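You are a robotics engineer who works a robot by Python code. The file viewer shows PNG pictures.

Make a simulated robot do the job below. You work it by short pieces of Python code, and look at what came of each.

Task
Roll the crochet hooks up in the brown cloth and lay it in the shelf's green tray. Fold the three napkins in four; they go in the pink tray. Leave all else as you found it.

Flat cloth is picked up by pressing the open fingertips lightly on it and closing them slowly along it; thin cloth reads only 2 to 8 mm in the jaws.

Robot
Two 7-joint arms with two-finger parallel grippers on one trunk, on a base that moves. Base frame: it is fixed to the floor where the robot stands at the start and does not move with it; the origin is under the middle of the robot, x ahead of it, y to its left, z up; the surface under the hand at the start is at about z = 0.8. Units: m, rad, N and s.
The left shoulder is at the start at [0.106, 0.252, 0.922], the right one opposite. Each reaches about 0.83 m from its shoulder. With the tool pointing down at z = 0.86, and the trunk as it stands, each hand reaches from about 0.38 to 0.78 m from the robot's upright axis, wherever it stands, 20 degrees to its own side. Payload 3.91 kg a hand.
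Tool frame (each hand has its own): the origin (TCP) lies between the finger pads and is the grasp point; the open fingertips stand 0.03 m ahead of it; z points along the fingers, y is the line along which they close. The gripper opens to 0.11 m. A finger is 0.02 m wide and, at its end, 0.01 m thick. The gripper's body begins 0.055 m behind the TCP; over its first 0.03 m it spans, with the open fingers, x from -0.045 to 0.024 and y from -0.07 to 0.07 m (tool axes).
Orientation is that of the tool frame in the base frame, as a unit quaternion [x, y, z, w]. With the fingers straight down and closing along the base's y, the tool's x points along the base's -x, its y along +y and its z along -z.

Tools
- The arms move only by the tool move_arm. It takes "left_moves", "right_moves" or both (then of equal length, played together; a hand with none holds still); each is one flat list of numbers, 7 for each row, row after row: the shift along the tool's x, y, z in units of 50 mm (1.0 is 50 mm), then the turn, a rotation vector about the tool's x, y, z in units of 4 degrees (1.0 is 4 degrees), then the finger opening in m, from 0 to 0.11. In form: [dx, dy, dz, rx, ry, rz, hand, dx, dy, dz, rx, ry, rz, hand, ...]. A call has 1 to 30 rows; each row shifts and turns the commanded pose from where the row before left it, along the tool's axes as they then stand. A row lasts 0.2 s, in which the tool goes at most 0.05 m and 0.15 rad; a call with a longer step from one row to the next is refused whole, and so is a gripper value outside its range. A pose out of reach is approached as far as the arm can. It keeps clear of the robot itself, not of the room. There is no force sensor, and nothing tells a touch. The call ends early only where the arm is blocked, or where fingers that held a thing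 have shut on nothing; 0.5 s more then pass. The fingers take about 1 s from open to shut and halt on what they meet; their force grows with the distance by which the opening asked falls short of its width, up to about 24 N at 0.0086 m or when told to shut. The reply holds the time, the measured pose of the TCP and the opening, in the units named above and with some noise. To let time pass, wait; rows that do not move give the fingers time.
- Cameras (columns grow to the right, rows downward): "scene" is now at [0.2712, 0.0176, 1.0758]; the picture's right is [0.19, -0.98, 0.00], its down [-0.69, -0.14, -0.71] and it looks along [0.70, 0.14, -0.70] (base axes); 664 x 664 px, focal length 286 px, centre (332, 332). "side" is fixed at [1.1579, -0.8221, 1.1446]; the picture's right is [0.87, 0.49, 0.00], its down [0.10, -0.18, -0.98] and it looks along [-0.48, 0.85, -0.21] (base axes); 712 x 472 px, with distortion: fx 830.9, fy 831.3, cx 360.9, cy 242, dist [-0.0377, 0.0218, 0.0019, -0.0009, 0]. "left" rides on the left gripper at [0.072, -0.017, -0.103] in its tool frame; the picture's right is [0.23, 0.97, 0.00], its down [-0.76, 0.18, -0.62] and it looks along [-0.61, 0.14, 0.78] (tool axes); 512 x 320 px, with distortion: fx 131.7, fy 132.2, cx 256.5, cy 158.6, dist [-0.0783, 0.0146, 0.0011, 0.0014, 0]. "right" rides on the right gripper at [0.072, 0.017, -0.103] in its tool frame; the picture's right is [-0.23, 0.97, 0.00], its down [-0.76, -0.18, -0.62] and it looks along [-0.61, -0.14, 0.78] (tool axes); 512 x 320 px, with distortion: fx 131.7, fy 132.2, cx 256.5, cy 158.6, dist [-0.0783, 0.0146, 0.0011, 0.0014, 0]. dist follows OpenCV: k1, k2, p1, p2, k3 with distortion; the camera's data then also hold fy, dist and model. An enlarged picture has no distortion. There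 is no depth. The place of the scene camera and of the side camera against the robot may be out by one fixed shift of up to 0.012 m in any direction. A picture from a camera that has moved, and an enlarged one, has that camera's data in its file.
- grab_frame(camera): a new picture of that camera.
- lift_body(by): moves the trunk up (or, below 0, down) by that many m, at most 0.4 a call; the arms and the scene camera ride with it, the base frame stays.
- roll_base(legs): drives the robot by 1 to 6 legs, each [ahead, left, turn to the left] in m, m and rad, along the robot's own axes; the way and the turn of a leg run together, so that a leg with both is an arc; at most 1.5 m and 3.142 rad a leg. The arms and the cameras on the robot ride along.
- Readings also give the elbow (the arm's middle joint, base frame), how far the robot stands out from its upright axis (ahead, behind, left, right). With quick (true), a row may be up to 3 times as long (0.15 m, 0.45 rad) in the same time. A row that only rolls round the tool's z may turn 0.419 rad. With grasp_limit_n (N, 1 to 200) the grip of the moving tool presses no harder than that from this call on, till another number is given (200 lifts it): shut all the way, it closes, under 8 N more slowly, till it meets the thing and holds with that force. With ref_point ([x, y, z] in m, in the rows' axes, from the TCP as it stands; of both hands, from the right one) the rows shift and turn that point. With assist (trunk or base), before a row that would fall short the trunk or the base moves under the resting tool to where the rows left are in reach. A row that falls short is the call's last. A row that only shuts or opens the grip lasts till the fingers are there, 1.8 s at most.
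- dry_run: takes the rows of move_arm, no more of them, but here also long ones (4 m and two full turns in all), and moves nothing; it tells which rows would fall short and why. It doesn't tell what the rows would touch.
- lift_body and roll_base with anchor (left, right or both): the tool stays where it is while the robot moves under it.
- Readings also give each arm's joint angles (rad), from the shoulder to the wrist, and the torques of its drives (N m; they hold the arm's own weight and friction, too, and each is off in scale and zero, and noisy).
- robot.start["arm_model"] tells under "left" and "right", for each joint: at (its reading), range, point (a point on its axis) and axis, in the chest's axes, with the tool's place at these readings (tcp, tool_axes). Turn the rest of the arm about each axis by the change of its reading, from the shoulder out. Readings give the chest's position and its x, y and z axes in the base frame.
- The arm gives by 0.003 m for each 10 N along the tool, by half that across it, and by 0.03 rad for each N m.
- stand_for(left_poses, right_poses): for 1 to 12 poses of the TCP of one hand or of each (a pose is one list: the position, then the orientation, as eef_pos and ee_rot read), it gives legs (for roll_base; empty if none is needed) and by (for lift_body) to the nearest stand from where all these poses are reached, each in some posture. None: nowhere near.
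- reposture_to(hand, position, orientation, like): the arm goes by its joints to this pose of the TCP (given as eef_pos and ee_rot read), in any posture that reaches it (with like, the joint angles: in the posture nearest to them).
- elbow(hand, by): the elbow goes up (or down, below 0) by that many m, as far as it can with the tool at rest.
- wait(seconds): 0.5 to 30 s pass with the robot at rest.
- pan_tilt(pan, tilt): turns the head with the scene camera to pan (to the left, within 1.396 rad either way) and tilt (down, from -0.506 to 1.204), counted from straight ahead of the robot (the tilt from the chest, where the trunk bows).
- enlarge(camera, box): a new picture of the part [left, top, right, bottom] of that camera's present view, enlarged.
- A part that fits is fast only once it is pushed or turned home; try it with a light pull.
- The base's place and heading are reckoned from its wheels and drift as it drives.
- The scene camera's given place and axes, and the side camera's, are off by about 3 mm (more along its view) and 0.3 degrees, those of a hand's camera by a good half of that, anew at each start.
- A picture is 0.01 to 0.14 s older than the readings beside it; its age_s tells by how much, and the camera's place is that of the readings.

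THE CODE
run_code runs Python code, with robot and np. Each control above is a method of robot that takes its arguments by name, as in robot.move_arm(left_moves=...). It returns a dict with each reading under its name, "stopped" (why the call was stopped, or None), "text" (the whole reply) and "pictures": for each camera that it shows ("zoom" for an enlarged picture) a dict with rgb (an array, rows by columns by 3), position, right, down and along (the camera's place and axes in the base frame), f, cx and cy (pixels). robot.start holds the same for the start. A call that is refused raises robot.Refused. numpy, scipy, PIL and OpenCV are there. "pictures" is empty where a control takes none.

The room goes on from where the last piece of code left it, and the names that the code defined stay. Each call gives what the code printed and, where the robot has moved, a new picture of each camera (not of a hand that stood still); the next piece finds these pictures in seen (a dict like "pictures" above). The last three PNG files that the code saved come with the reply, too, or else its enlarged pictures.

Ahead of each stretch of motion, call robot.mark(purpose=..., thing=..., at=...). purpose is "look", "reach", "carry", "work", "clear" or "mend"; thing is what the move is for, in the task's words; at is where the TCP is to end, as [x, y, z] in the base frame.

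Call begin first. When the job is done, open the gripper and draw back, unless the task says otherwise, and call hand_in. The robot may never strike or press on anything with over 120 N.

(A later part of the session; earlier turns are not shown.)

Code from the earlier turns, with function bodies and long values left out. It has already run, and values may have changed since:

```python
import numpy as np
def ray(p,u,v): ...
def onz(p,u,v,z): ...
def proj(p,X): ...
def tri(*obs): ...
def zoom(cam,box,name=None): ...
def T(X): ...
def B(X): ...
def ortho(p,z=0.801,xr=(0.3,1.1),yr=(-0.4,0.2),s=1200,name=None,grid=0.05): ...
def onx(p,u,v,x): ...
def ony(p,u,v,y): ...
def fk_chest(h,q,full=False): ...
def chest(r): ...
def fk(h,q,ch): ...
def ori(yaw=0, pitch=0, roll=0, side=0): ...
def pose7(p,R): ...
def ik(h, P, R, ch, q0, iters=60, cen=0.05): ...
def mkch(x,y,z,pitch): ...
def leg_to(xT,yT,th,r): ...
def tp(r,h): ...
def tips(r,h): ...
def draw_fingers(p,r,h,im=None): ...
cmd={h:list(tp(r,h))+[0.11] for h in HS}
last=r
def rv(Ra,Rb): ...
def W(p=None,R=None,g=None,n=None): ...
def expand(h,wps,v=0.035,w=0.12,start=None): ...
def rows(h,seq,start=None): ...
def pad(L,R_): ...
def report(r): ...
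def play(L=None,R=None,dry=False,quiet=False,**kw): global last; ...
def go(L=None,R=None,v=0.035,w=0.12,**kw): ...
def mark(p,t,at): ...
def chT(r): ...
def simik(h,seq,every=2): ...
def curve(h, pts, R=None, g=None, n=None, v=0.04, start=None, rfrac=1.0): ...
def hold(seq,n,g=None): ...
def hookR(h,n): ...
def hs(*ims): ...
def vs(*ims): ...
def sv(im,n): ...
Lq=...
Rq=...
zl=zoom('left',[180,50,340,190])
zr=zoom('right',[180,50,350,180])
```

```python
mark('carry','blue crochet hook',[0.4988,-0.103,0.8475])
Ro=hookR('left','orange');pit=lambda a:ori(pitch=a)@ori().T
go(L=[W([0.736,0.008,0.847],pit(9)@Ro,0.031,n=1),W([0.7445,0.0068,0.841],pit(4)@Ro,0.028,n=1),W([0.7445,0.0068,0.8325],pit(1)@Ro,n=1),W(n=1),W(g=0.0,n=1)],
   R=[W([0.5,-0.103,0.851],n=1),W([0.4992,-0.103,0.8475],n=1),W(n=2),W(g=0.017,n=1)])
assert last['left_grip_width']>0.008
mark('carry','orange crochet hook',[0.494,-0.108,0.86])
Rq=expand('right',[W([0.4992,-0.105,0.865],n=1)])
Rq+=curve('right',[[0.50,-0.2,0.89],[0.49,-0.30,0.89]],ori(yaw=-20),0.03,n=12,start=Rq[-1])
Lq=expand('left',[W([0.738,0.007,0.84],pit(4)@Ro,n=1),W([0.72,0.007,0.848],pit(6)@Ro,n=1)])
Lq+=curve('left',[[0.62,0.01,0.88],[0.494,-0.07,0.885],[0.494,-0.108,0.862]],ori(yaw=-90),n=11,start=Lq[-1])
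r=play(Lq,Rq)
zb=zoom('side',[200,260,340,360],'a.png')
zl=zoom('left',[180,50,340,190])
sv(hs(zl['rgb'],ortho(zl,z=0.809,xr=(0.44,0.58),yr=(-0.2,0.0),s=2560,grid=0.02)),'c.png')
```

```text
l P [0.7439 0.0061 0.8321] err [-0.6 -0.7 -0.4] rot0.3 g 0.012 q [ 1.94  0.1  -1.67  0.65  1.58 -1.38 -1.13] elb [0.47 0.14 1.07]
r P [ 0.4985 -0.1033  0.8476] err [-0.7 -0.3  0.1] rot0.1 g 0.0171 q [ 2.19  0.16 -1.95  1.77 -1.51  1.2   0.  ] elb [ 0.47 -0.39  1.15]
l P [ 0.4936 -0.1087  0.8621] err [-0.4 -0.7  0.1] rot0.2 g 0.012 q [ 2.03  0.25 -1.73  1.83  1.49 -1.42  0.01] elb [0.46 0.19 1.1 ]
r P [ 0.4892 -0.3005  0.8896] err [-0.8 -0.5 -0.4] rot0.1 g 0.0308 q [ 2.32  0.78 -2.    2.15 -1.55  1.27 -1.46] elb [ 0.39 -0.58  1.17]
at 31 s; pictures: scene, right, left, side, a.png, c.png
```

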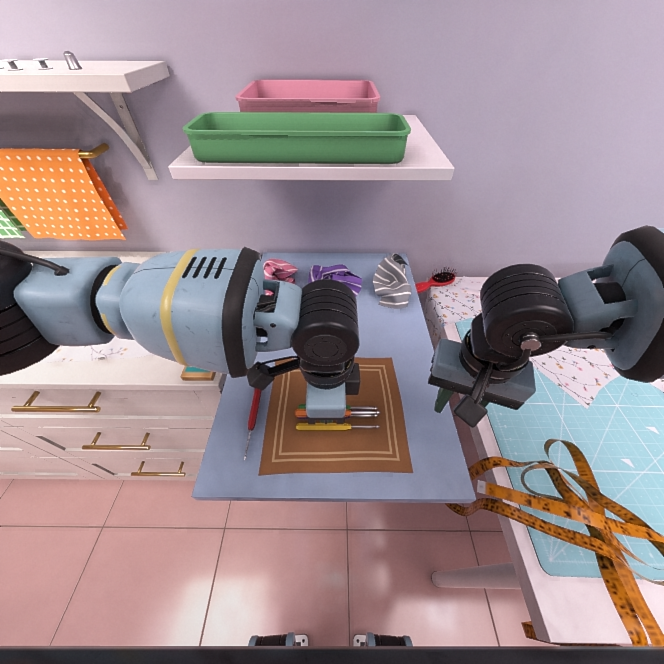

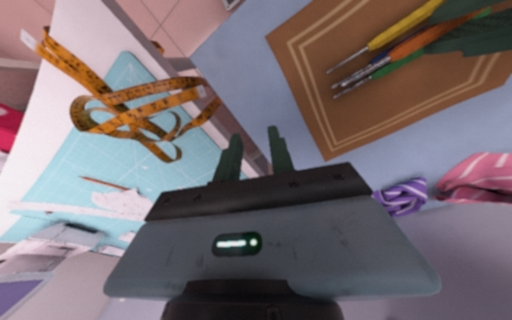

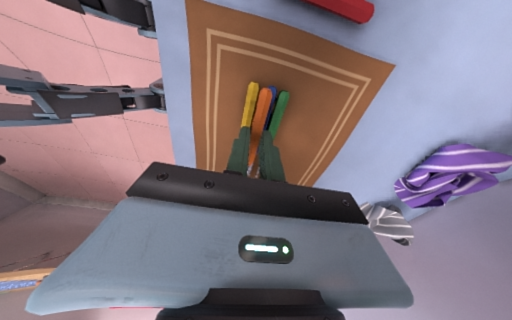

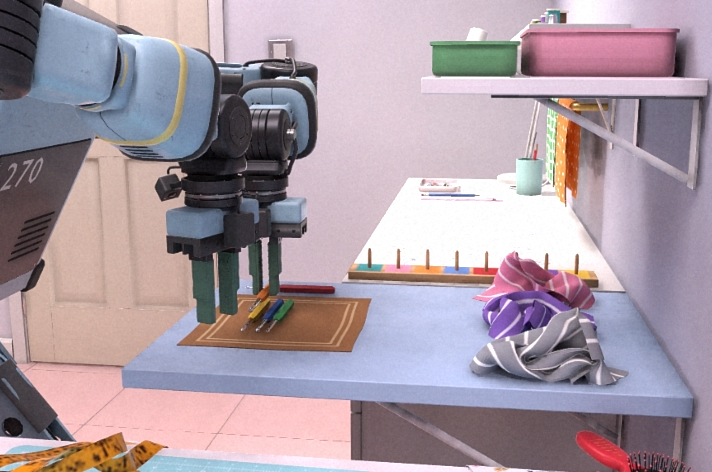

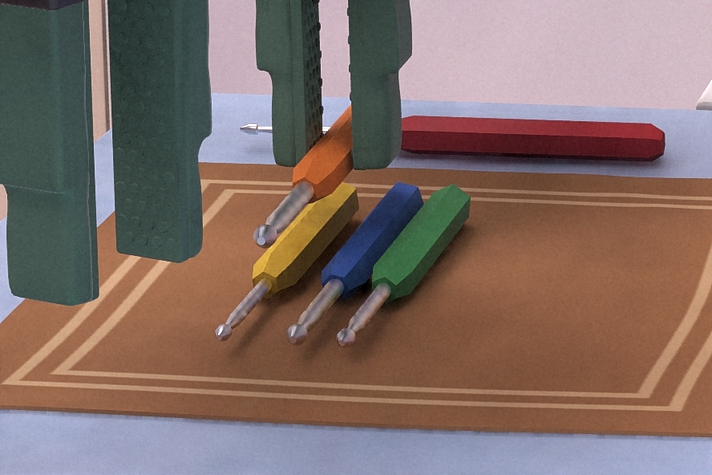

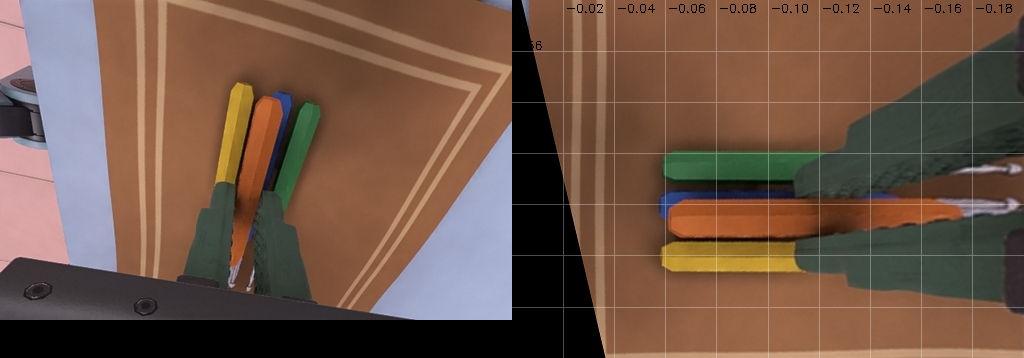

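```python
mark('carry','orange crochet hook',[0.507,-0.108,0.8475])
go(L=[W([0.504,-0.108,0.856],n=1),W([0.5075,-0.108,0.85],n=1),W([0.5075,-0.108,0.8473],n=1),W(n=1),W(g=0.017,n=1)],quiet=True)
mark('reach','red crochet hook',[0.52,0.022,0.855])
Lq=expand('left',[W([0.5075,-0.106,0.868],n=1)])
Lq+=curve('left',[[0.50,0.02,0.92],[0.47,0.225,0.92]],g=0.04,n=11,start=Lq[-1])
Rq=[tuple(cmd['right'])]*3+curve('right',[[0.51,-0.1,0.90],[0.52,0.01,0.89],[0.52,0.022,0.858]],ori(yaw=0),0.028,n=11)
r=play(Lq,Rq)
zb=zoom('side',[200,260,340,360],'a.png')
zr=zoom('right',[120,30,350,190])
sv(hs(zr['rgb'],ortho(zr,z=0.807,xr=(0.40,0.6),yr=(-0.12,0.08),s=2560,grid=0.02)),'c.png')
```

```text
l P [0.4693 0.224  0.9196] err [-0.7 -1.  -0.4] rot0.1 g 0.0398 q [ 2.15  1.28 -1.7   2.2   1.56 -1.52 -0.65] elb [0.26 0.45 1.13]
r P [0.5193 0.0214 0.8577] err [-0.7 -0.6 -0.3] rot0.4 g 0.0277 q [ 2.11 -0.2  -1.87  1.28 -1.43  1.3  -1.68] elb [ 0.46 -0.27  1.13]
at 35 s; pictures: scene, right, left, side, a.png, c.png
```

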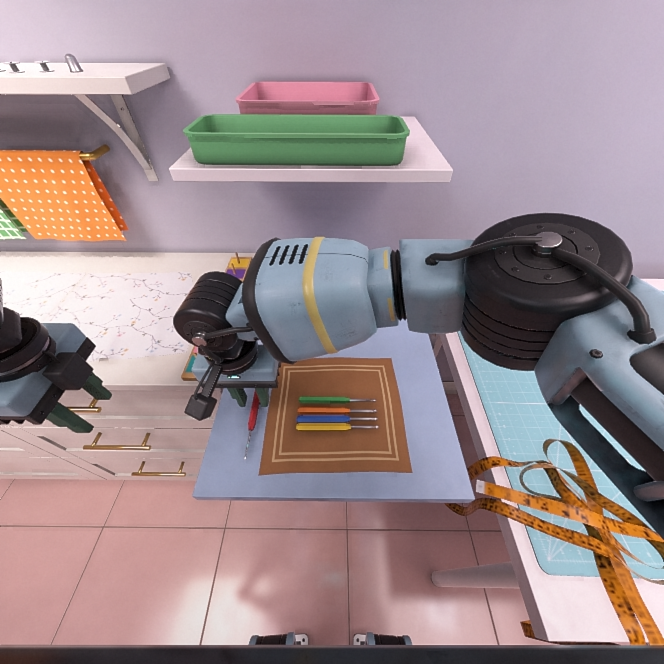

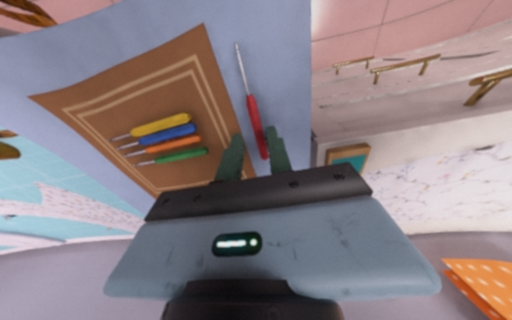

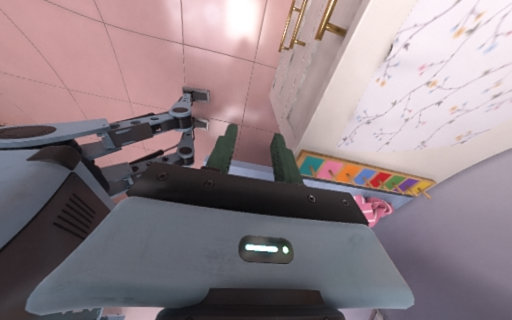

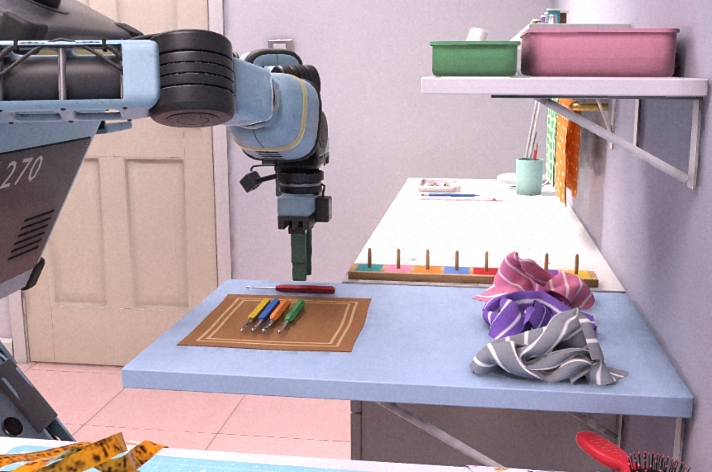

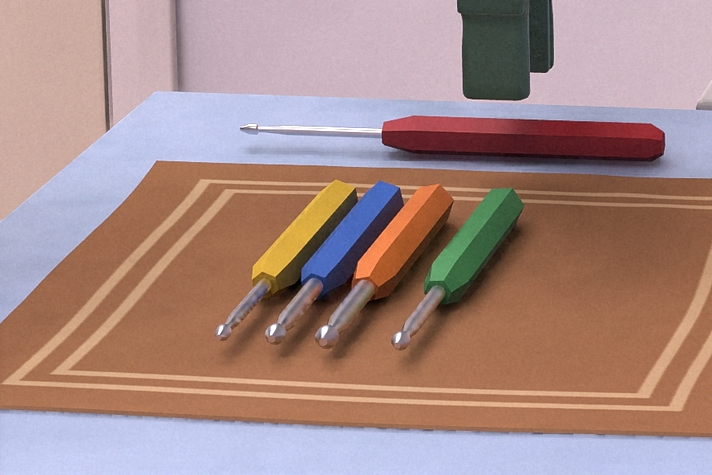

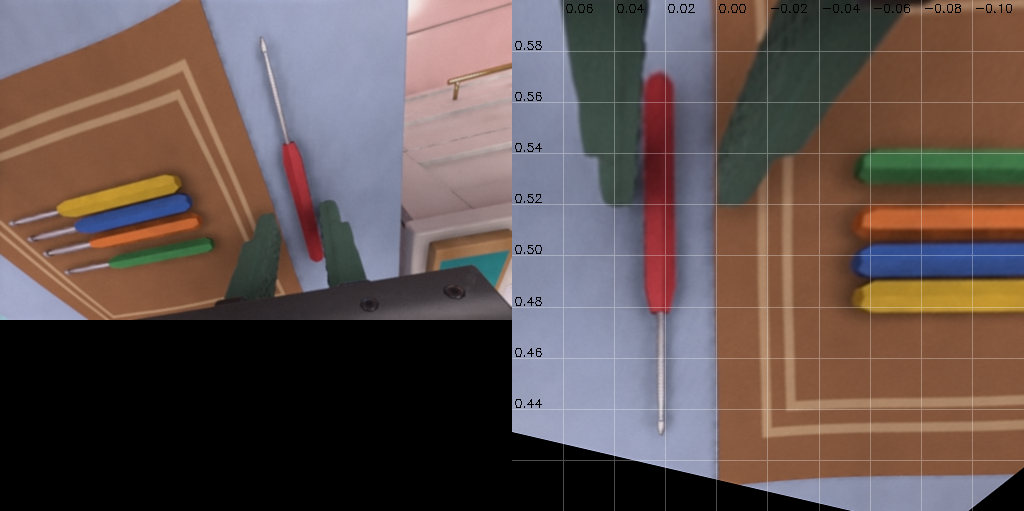

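```python
mark('reach','red crochet hook',[0.521,0.024,0.834])
go(R=[W([0.521,0.024,0.846],g=0.022,n=1),W([0.521,0.024,0.838],n=1),W([0.521,0.024,0.8338],n=1),W(n=1),W(g=0.0,n=1)])
assert last['right_grip_width']>0.008
mark('carry','red crochet hook',[0.5235,-0.122,0.8475])
Rq=curve('right',[[0.521,0.024,0.885],[0.5235,-0.122,0.89],[0.5235,-0.122,0.856]],ori(yaw=-90),n=14,rfrac=0.95)
Rq+=expand('right',[W([0.5235,-0.122,0.85],n=1),W([0.5235,-0.122,0.8475],n=1),W(n=1),W(g=0.017,n=1)],start=Rq[-1])
r=play(None,Rq)
zb=zoom('side',[170,260,380,370],'a.png')
zr=zoom('right',[150,30,350,190],'b.png')
```

```text
l P [0.4693 0.2243 0.9195] err [-0.7 -0.7 -0.5] rot0.1 g 0.0398 q [ 2.15  1.28 -1.7   2.2   1.56 -1.52 -0.65] elb [0.26 0.45 1.13]
r P [0.5201 0.0235 0.8335] err [-0.9 -0.5 -0.3] rot0.1 g 0.012 q [ 2.06 -0.22 -1.89  1.25 -1.46  1.27 -1.69] elb [ 0.46 -0.26  1.11]
l P [0.4692 0.2242 0.9195] err [-0.8 -0.8 -0.5] rot0.1 g 0.0398 q [ 2.15  1.28 -1.7   2.2   1.57 -1.52 -0.65] elb [0.26 0.45 1.12]
r P [ 0.5232 -0.1227  0.847 ] err [-0.3 -0.7 -0.5] rot0.4 g 0.0171 q [ 2.24  0.19 -2.01  1.72 -1.45  1.14 -0.09] elb [ 0.47 -0.4   1.16]
at 41 s; pictures: scene, right, side, a.png, b.png
```

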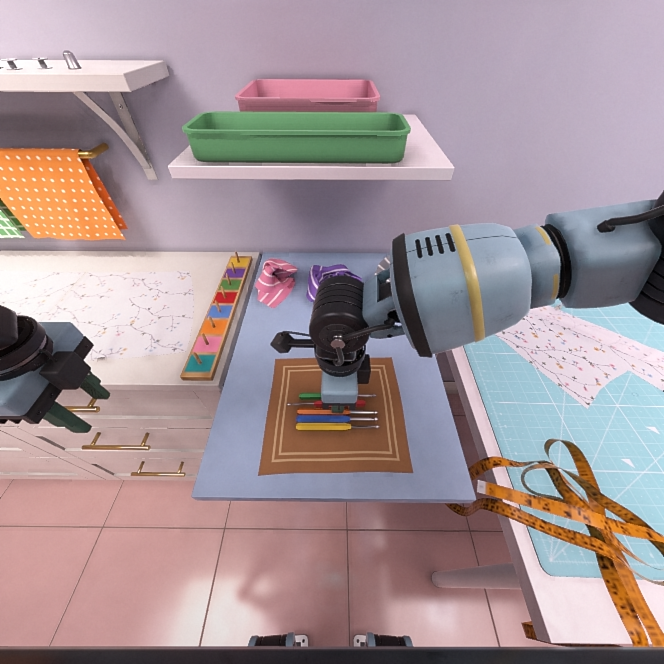

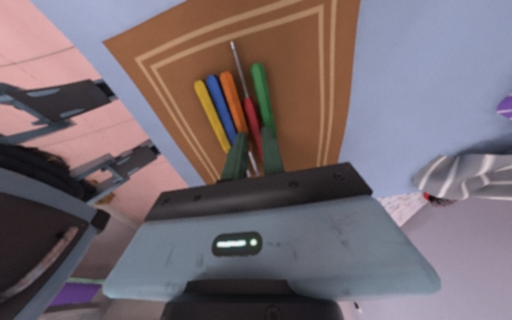

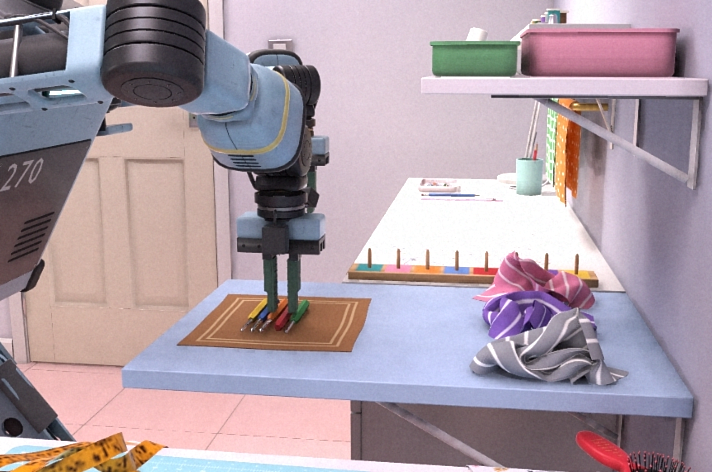

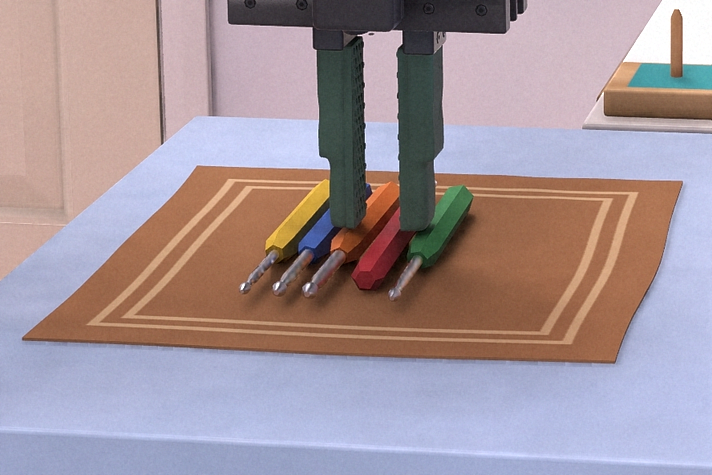

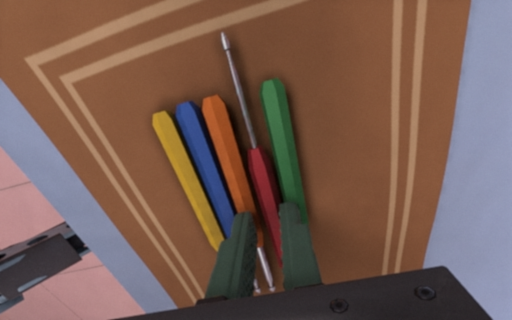

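```python
mark('reach','brown cloth',[0.43,-0.198,0.848])
Rq=expand('right',[W([0.5235,-0.124,0.865],n=1)])
Rq+=curve('right',[[0.48,-0.19,0.89],[0.43,-0.198,0.875],[0.43,-0.198,0.848]],g=0.028,n=8,start=Rq[-1])
Lq=curve('left',[[0.44,0.05,0.91],[0.428,-0.04,0.885],[0.428,-0.04,0.848]],g=0.028,n=10)
r=play(Lq,Rq)
zb=zoom('side',[150,250,380,370],'a.png')
zr=zoom('right',[130,20,370,200]);zl=zoom('left',[140,20,380,200])
sv(hs(zl['rgb'],zr['rgb']),'b.png')
sv(hs(ortho(zl,z=0.802,xr=(0.38,0.56),yr=(-0.14,0.04),s=2800,grid=0.02),ortho(zr,z=0.802,xr=(0.38,0.56),yr=(-0.27,-0.09),s=2800,grid=0.02)),'c.png')
print(r['left_joint torques'],r['right_joint torques'])
```

```text
l P [ 0.4271 -0.0416  0.8478] err [-0.9 -1.6 -0.2] rot0.0 g 0.028 q [ 2.    0.46 -1.77  2.18  1.39 -1.42  0.16] elb [0.45 0.26 1.09]
r P [ 0.4298 -0.1986  0.848 ] err [-0.2 -0.6  0. ] rot0.3 g 0.0272 q [ 2.31  0.41 -2.09  2.2  -1.64  1.09  0.18] elb [ 0.45 -0.47  1.18]
[14.85, 0.59, 7.26, 1.5, 0.14, 0.01, -0.13] [14.32, 0.46, 9.12, 0.99, -0.18, -0.12, -0.01]
at 44 s; pictures: scene, right, left, side, a.png, b.png, c.png
```

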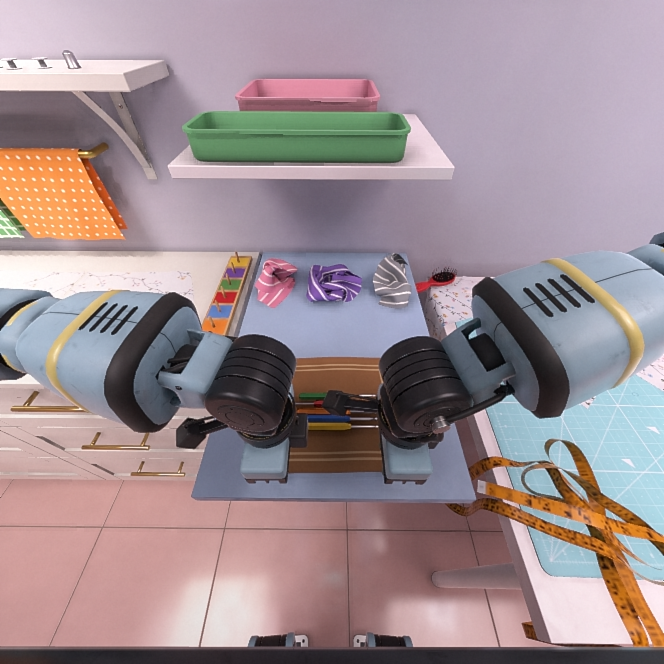

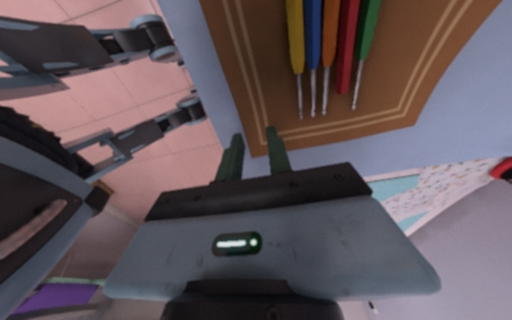

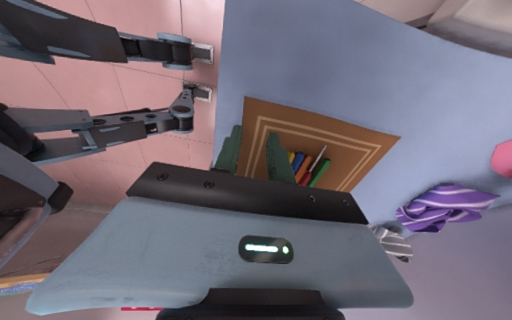

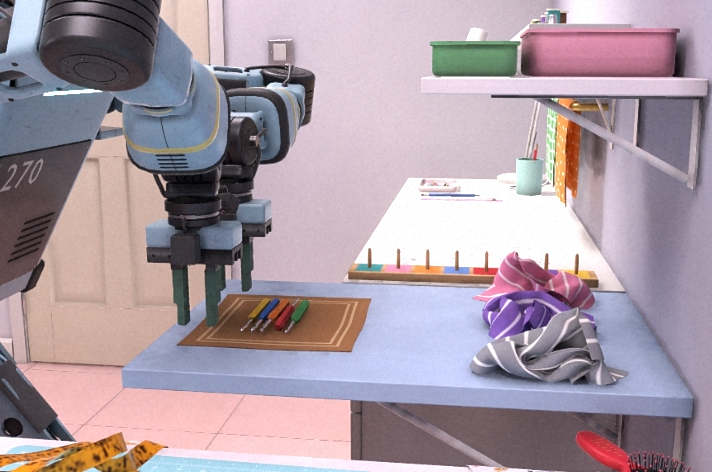

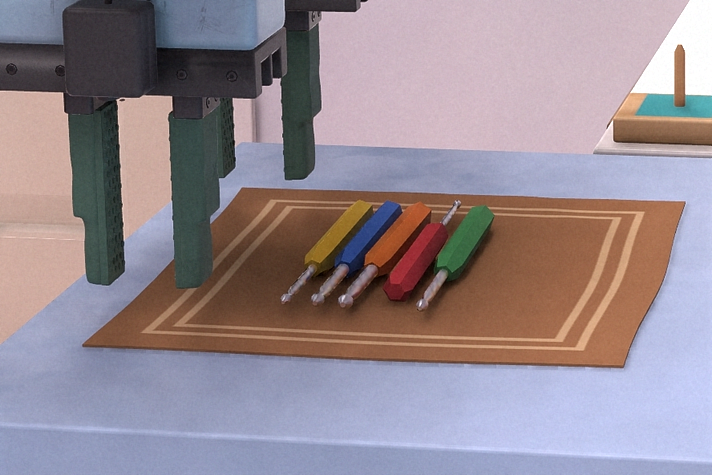

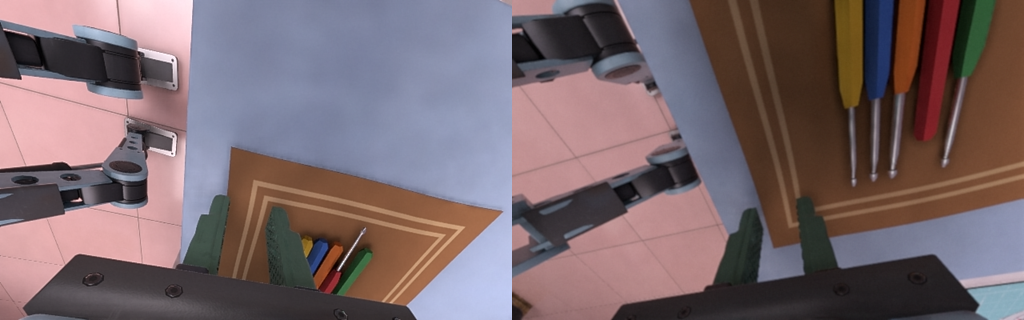

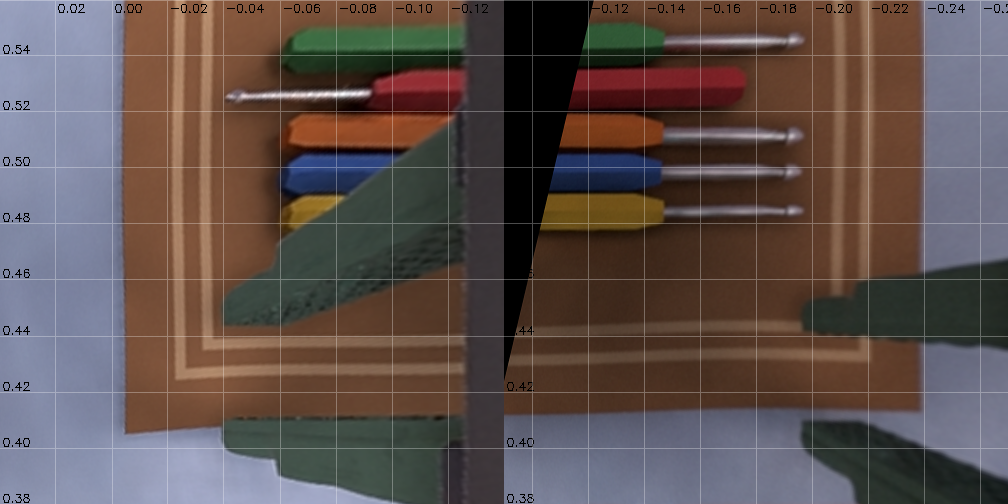

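```python
def jac(r,h):
    ch=chT(r);p,R,pts,ax=fk_chest(h,r[h+'_joint angles'],True)
    return ch[1]@np.cross(ax,p-pts).T
def dF(r0,r1,h):
    J=jac(r1,h);d=np.array(r1[h+'_joint torques'])-np.array(r0[h+'_joint torques'])
    return -np.linalg.lstsq(J.T,d,rcond=None)[0]
mark('reach','brown cloth',[0.4335,-0.198,0.832])
r0=last
r=go(L=[W([0.428,-0.044,0.838],n=1),W([0.428,-0.044,0.833],n=1),W([0.428,-0.044,0.8312],n=1)],R=[W([0.4335,-0.198,0.839],n=1),W([0.4335,-0.198,0.834],n=1),W([0.4335,-0.198,0.832],n=1)])
print(dF(r0,r,'left'),dF(r0,r,'right'))
zb=zoom('side',[160,270,280,350],'a.png')
```

```text
l P [ 0.4274 -0.0448  0.8314] err [-0.6 -0.8  0.2] rot0.0 g 0.028 q [ 1.97  0.45 -1.79  2.15  1.35 -1.4   0.16] elb [0.45 0.26 1.08]
r P [ 0.4334 -0.1986  0.8331] err [-0.1 -0.6  1.1] rot0.3 g 0.0272 q [ 2.28  0.4  -2.11  2.18 -1.67  1.08  0.18] elb [ 0.45 -0.47  1.17]
[-0.7185  0.8356  2.9507] [ 0.5831 -0.2817  1.9798]
at 45 s; pictures: scene, right, left, side, a.png
```

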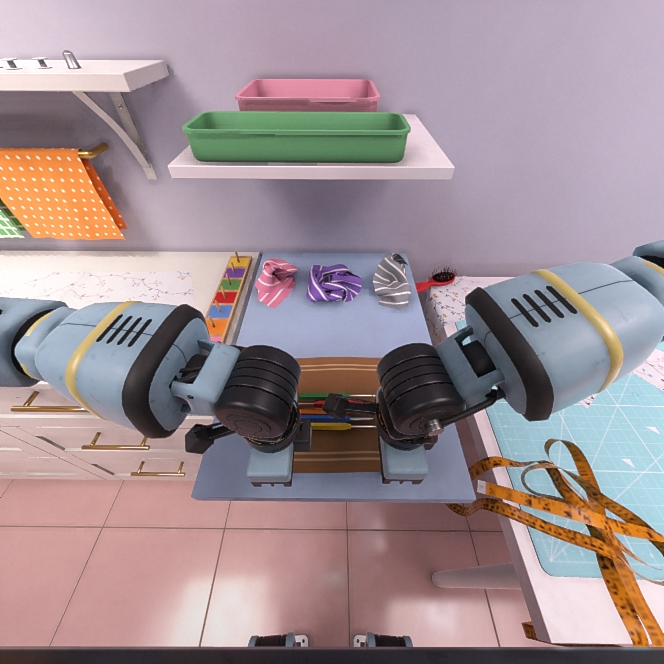

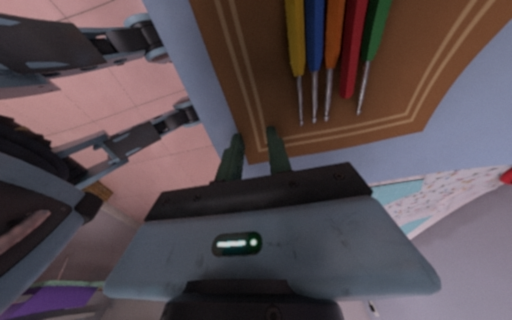

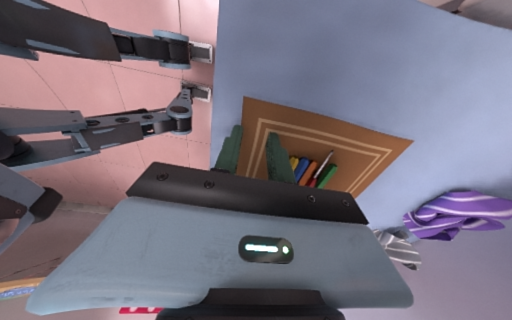

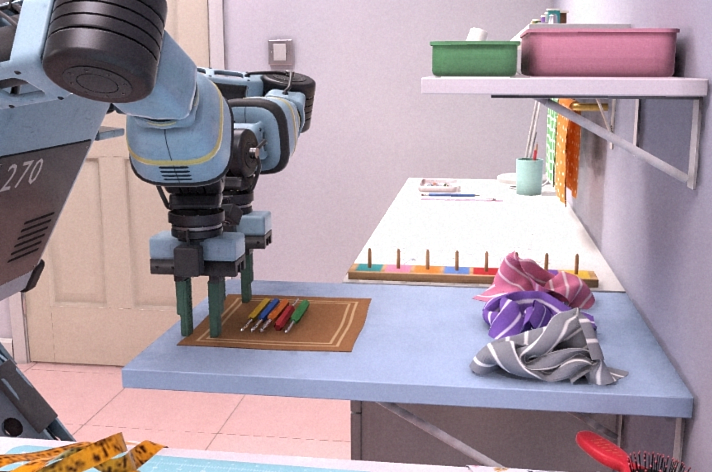

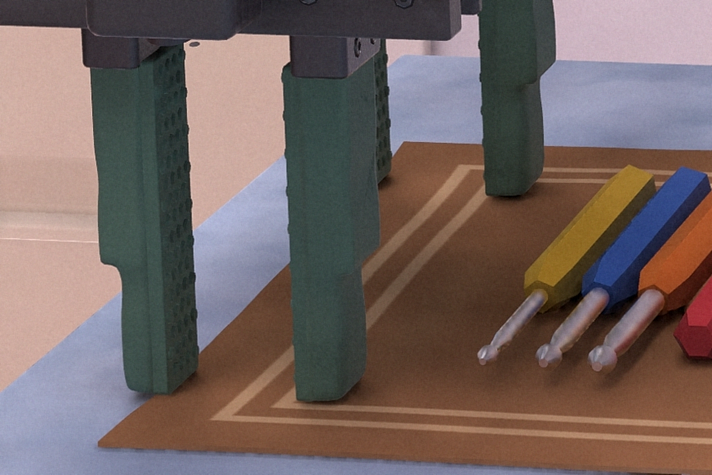

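```python
mark('work','brown cloth',[0.444,-0.198,0.832])
def pinch_seq(h,shift,dz=-0.0006,step=0.004,gend=0.0):
    P,R,g=cmd[h];n=max(2,int(round((g-0.004)/step)));out=[];shift=np.array(shift,float)
    for i in range(1,n+1):
        gi=g-(g-0.004)*i/n
        out.append((P+shift*i/n+[0,0,dz],R,gi if gi>0.0105 else gend))
    return out+hold(out,1,gend)
r=play(pinch_seq('left',[0.01,0,0]),pinch_seq('right',[0.01,0,0]))
print(dF(r0,r,'left'),dF(r0,r,'right'))
zb=zoom('side',[160,270,280,350],'a.png')
zr=zoom('right',[170,60,340,190]);zl=zoom('left',[170,60,340,190])
sv(hs(zl['rgb'],zr['rgb']),'b.png')
```

```text
l P [ 0.4373 -0.0451  0.8314] err [-0.7 -1.1  0.8] rot0.2 g 0.002 q [ 1.97  0.45 -1.8   2.12  1.36 -1.38  0.12] elb [0.45 0.26 1.08]
r P [ 0.4428 -0.1978  0.8331] err [-0.7  0.2  1.7] rot0.2 g 0.0059 q [ 2.27  0.4  -2.11  2.14 -1.65  1.08  0.14] elb [ 0.45 -0.47  1.17]
[0.1626 0.4185 0.5487] [-0.6061 -0.7477  3.5768]
at 47 s; pictures: scene, right, left, side, a.png, b.png
```

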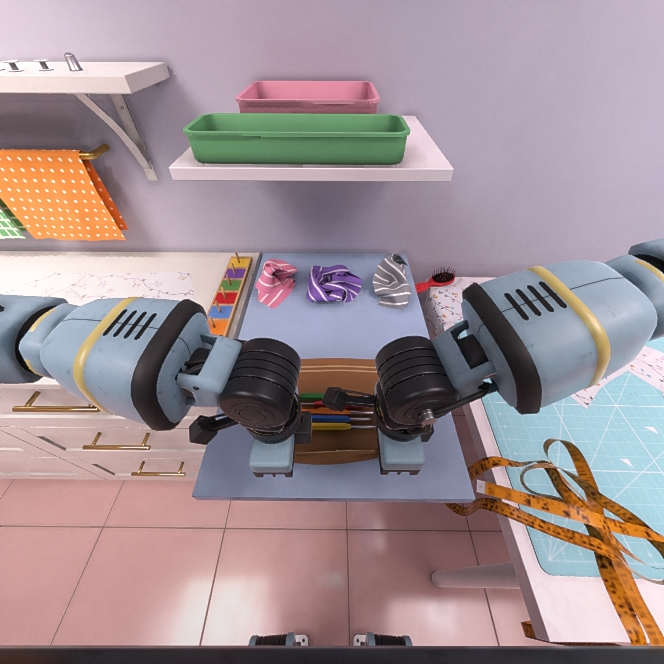

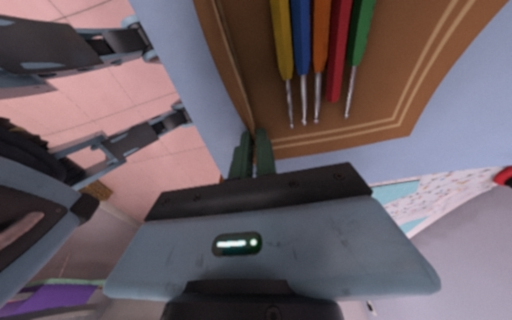

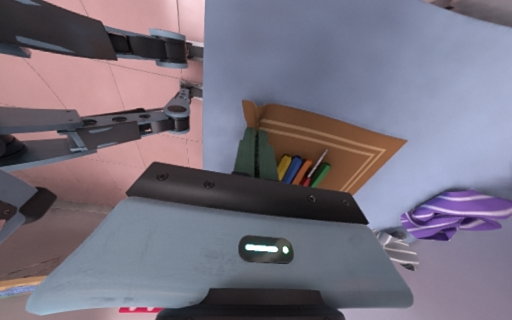

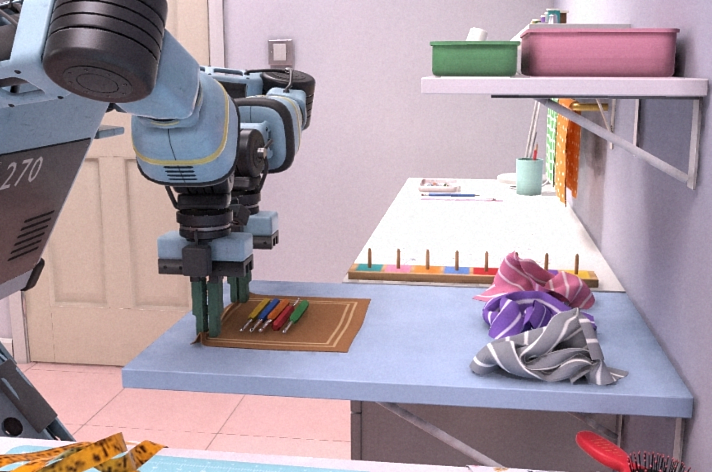

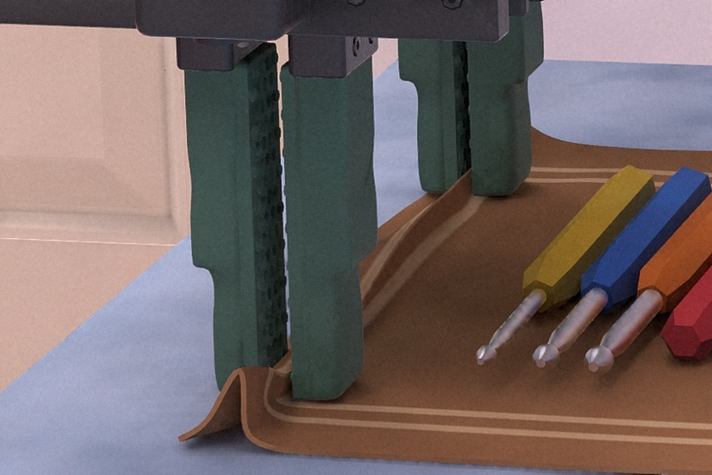

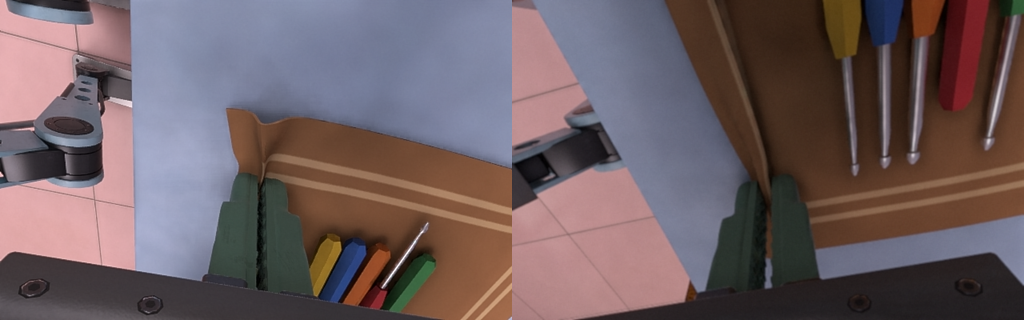

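```python
def tcp(tip,R): return np.array(tip,float)-0.03*R[:,2]
def WT(tip,R,g=None,n=None): return W(tcp(tip,R),R,g,n)
def tipof(h): return cmd[h][0]+0.03*cmd[h][1][:,2]
RY=ori(yaw=-90)
def both_xz(path,yl=-0.044,yr=-0.198,dxl=-0.004,dzl=-0.001,n=1):
    L=[WT([x+dxl,yl,z+dzl],pit(a)@RY,n=n) for x,z,a in path];R=[WT([x,yr,z],pit(a)@RY,n=n) for x,z,a in path]
    return L,R
mark('work','brown cloth',[0.525,-0.198,0.866])
L,R=both_xz([(0.4445,0.809,0),(0.449,0.819,-2),(0.457,0.829,-5),(0.469,0.837,-9),(0.483,0.841,-13),(0.497,0.841,-17),(0.510,0.838,-21)])
r=go(L,R)
zb=zoom('side',[190,260,350,367],'a.png')
zr=zoom('right',[130,0,370,200]);zl=zoom('left',[140,20,380,200])
sv(hs(zl['rgb'],zr['rgb']),'b.png')
```

```text
l P [ 0.5157 -0.0449  0.8652] err [-1.1 -0.9  0.2] rot0.2 g 0.002 q [ 1.98  0.37 -1.68  1.6   1.83 -1.56 -0.36] elb [0.46 0.23 1.09]
r P [ 0.5202 -0.1979  0.8666] err [-0.6  0.1  0.6] rot0.2 g 0.0056 q [ 2.2   0.37 -1.98  1.62 -1.1   1.35 -0.46] elb [ 0.46 -0.46  1.15]
at 50 s; pictures: scene, right, left, side, a.png, b.png
```

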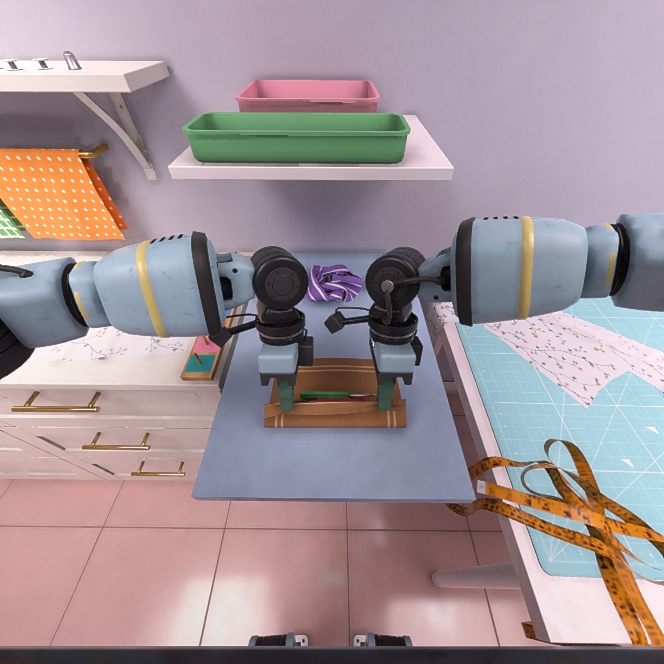

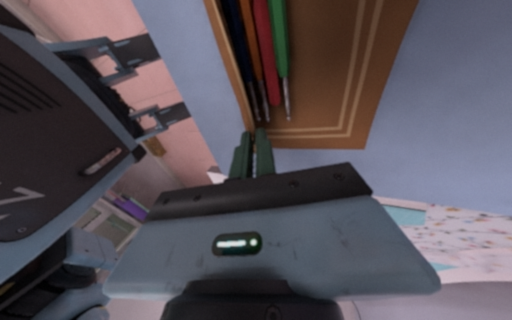

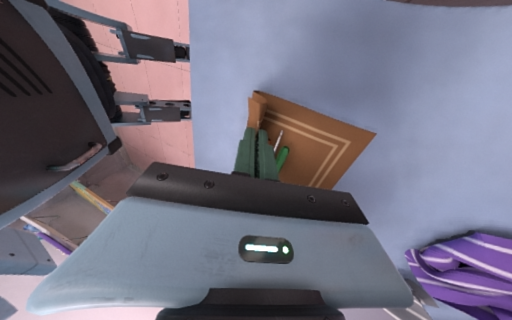

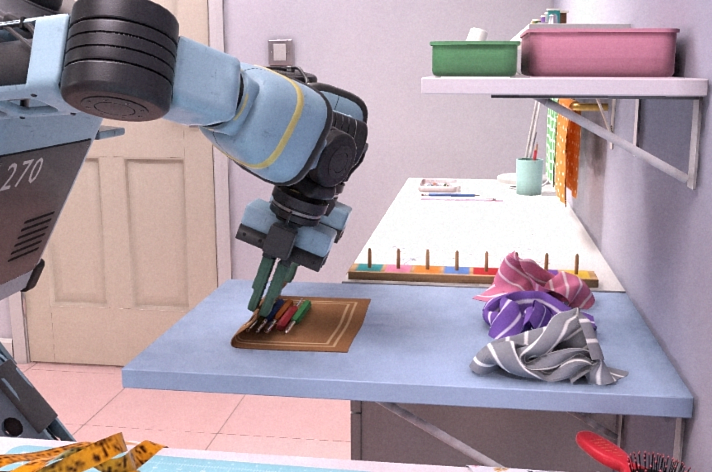

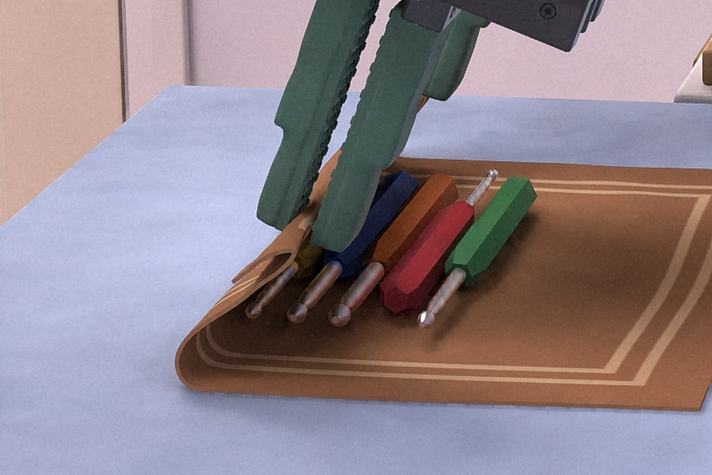

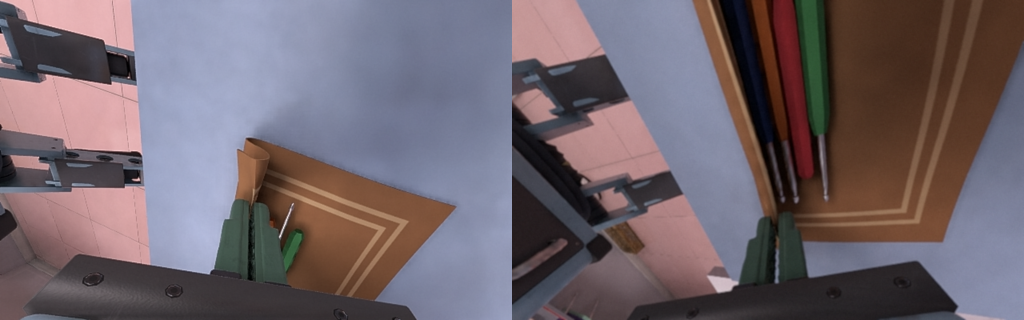

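```python
L,R=both_xz([(0.520,0.838,-25),(0.530,0.838,-29),(0.540,0.837,-33)])
r=go(L,R)
zb=zoom('side',[220,270,380,377],'a.png')
zr=zoom('right',[130,0,370,200]);zl=zoom('left',[140,20,380,200])
sv(hs(zl['rgb'],zr['rgb']),'b.png')
```

```text
l P [ 0.5515 -0.0449  0.8613] err [-0.8 -0.9  0.1] rot0.2 g 0.002 q [ 1.93  0.25 -1.65  1.22  1.96 -1.74 -0.58] elb [0.46 0.19 1.07]
r P [ 0.5556 -0.1976  0.8625] err [-0.7  0.4  0.3] rot0.1 g 0.005 q [ 2.1   0.25 -1.94  1.24 -0.95  1.59 -0.68] elb [ 0.47 -0.42  1.12]
at 51 s; pictures: scene, right, left, side, a.png, b.png
```

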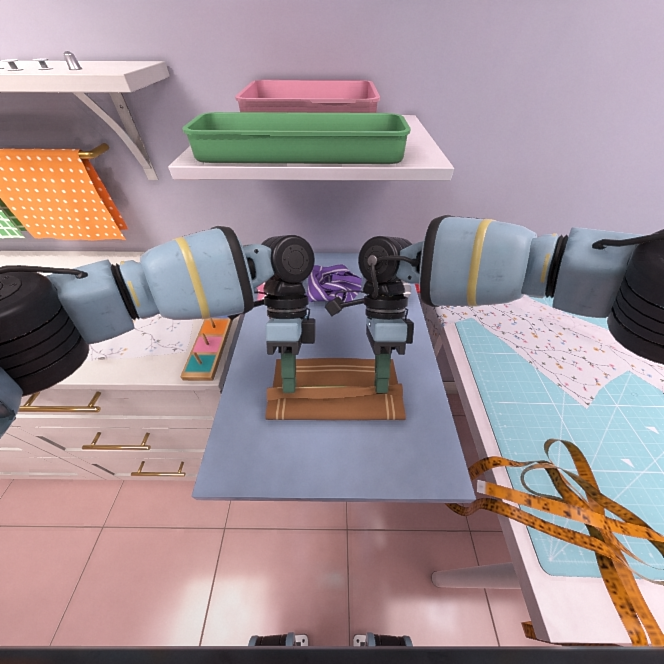

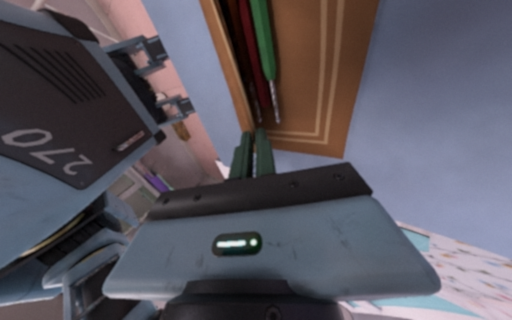

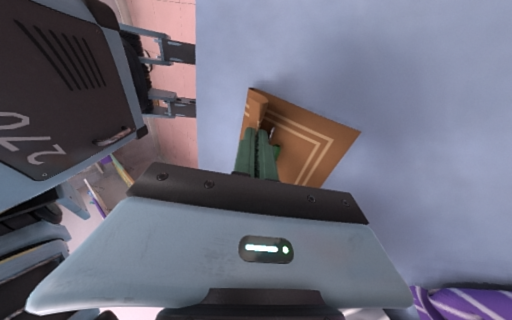

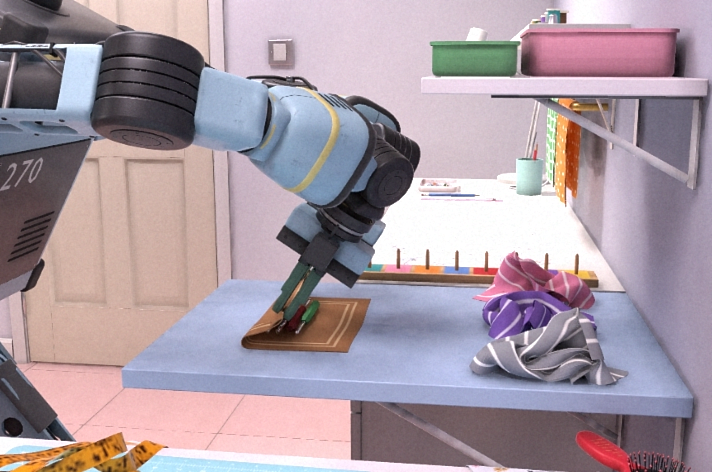

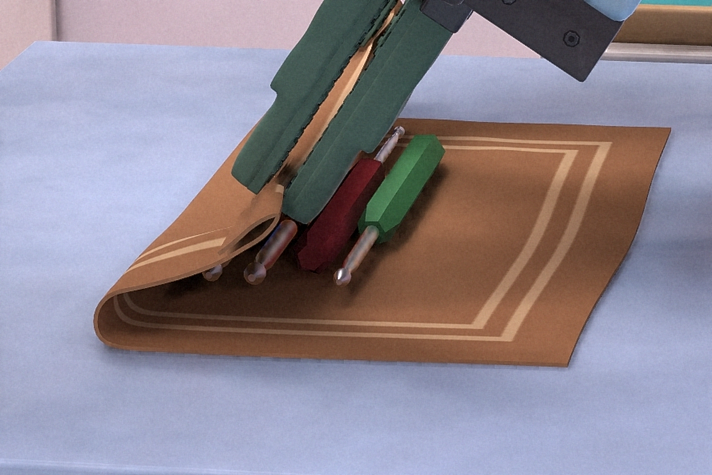

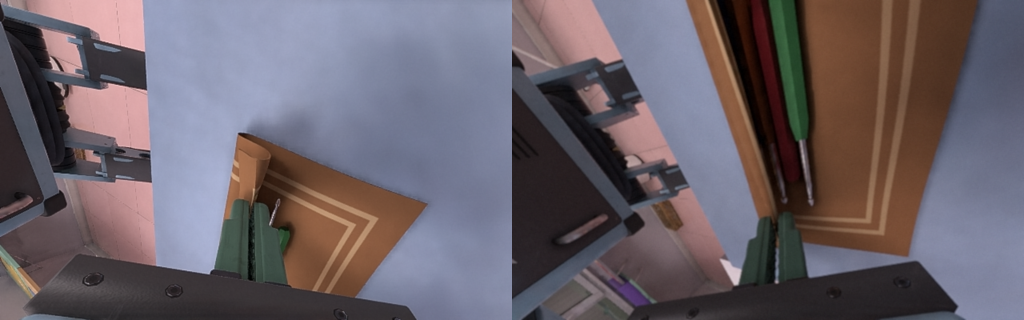

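```python
zr=zoom('right',[170,0,370,170]);za=zoom('scene',[250,340,420,440],'a.png')
ortho(zr,z=0.810,xr=(0.46,0.66),yr=(-0.27,-0.07),s=3000,grid=0.02,name='b.png')
for n,u,v in [('fold rear',94,318),('fold bottom',130,349),('far corner',568,366)]: print(n,ony(zb,u,v,-0.236))
for n,u,v in [('green tip',343,276),('orange tip',254,272),('blue tip',212,272)]: print(n,ony(zb,u,v,-0.193))
```

```text
fold rear [ 0.4913 -0.236   0.8091]
fold bottom [ 0.5015 -0.236   0.8004]
far corner [ 0.6258 -0.236   0.8013]
green tip [ 0.5534 -0.193   0.8102]
orange tip [ 0.527  -0.193   0.8102]
blue tip [ 0.5145 -0.193   0.8097]
at 51 s; pictures: a.png, b.png
```

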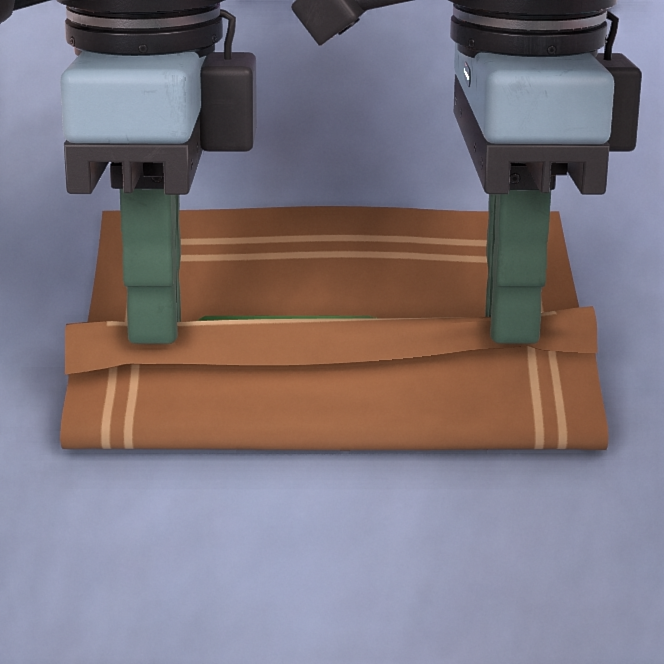

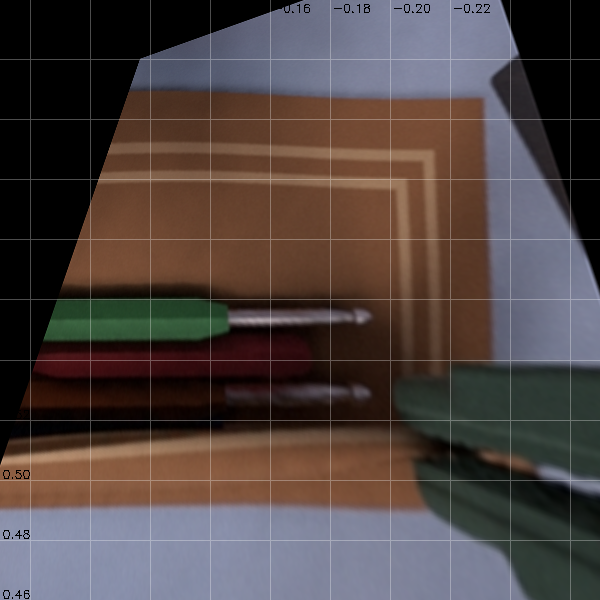

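```python
mark('work','brown cloth',[0.555,-0.198,0.862])
def both_g(path,yl=-0.044,yr=-0.198,dxl=-0.004,dzl=-0.001):
    L=[WT([x+dxl,yl,z+dzl],pit(a)@RY,g,n=1) for x,z,a,g in path];R=[WT([x,yr,z],pit(a)@RY,g,n=1) for x,z,a,g in path]
    return L,R
L,R=both_g([(0.543,0.833,-29,0),(0.544,0.830,-24,0),(0.546,0.831,-18,0.016),(0.548,0.832,-12,0.03),(0.550,0.832,-6,0.044),(0.550,0.832,0,0.054)])
r=go(L,R)
zb=zoom('side',[220,270,380,377],'a.png');za=zoom('scene',[250,340,420,440],'b.png')
```

```text
l P [ 0.5456 -0.0451  0.8609] err [-0.4 -1.1 -0.1] rot0.2 g 0.0543 q [ 2.03  0.41 -1.73  1.76  1.51 -1.4  -0.21] elb [0.45 0.24 1.1 ]
r P [ 0.5489 -0.1985  0.8626] err [-1.1 -0.5  0.6] rot0.2 g 0.0543 q [ 2.3   0.38 -2.06  1.78 -1.43  1.14 -0.24] elb [ 0.45 -0.46  1.18]
at 53 s; pictures: scene, right, left, side, a.png, b.png
```

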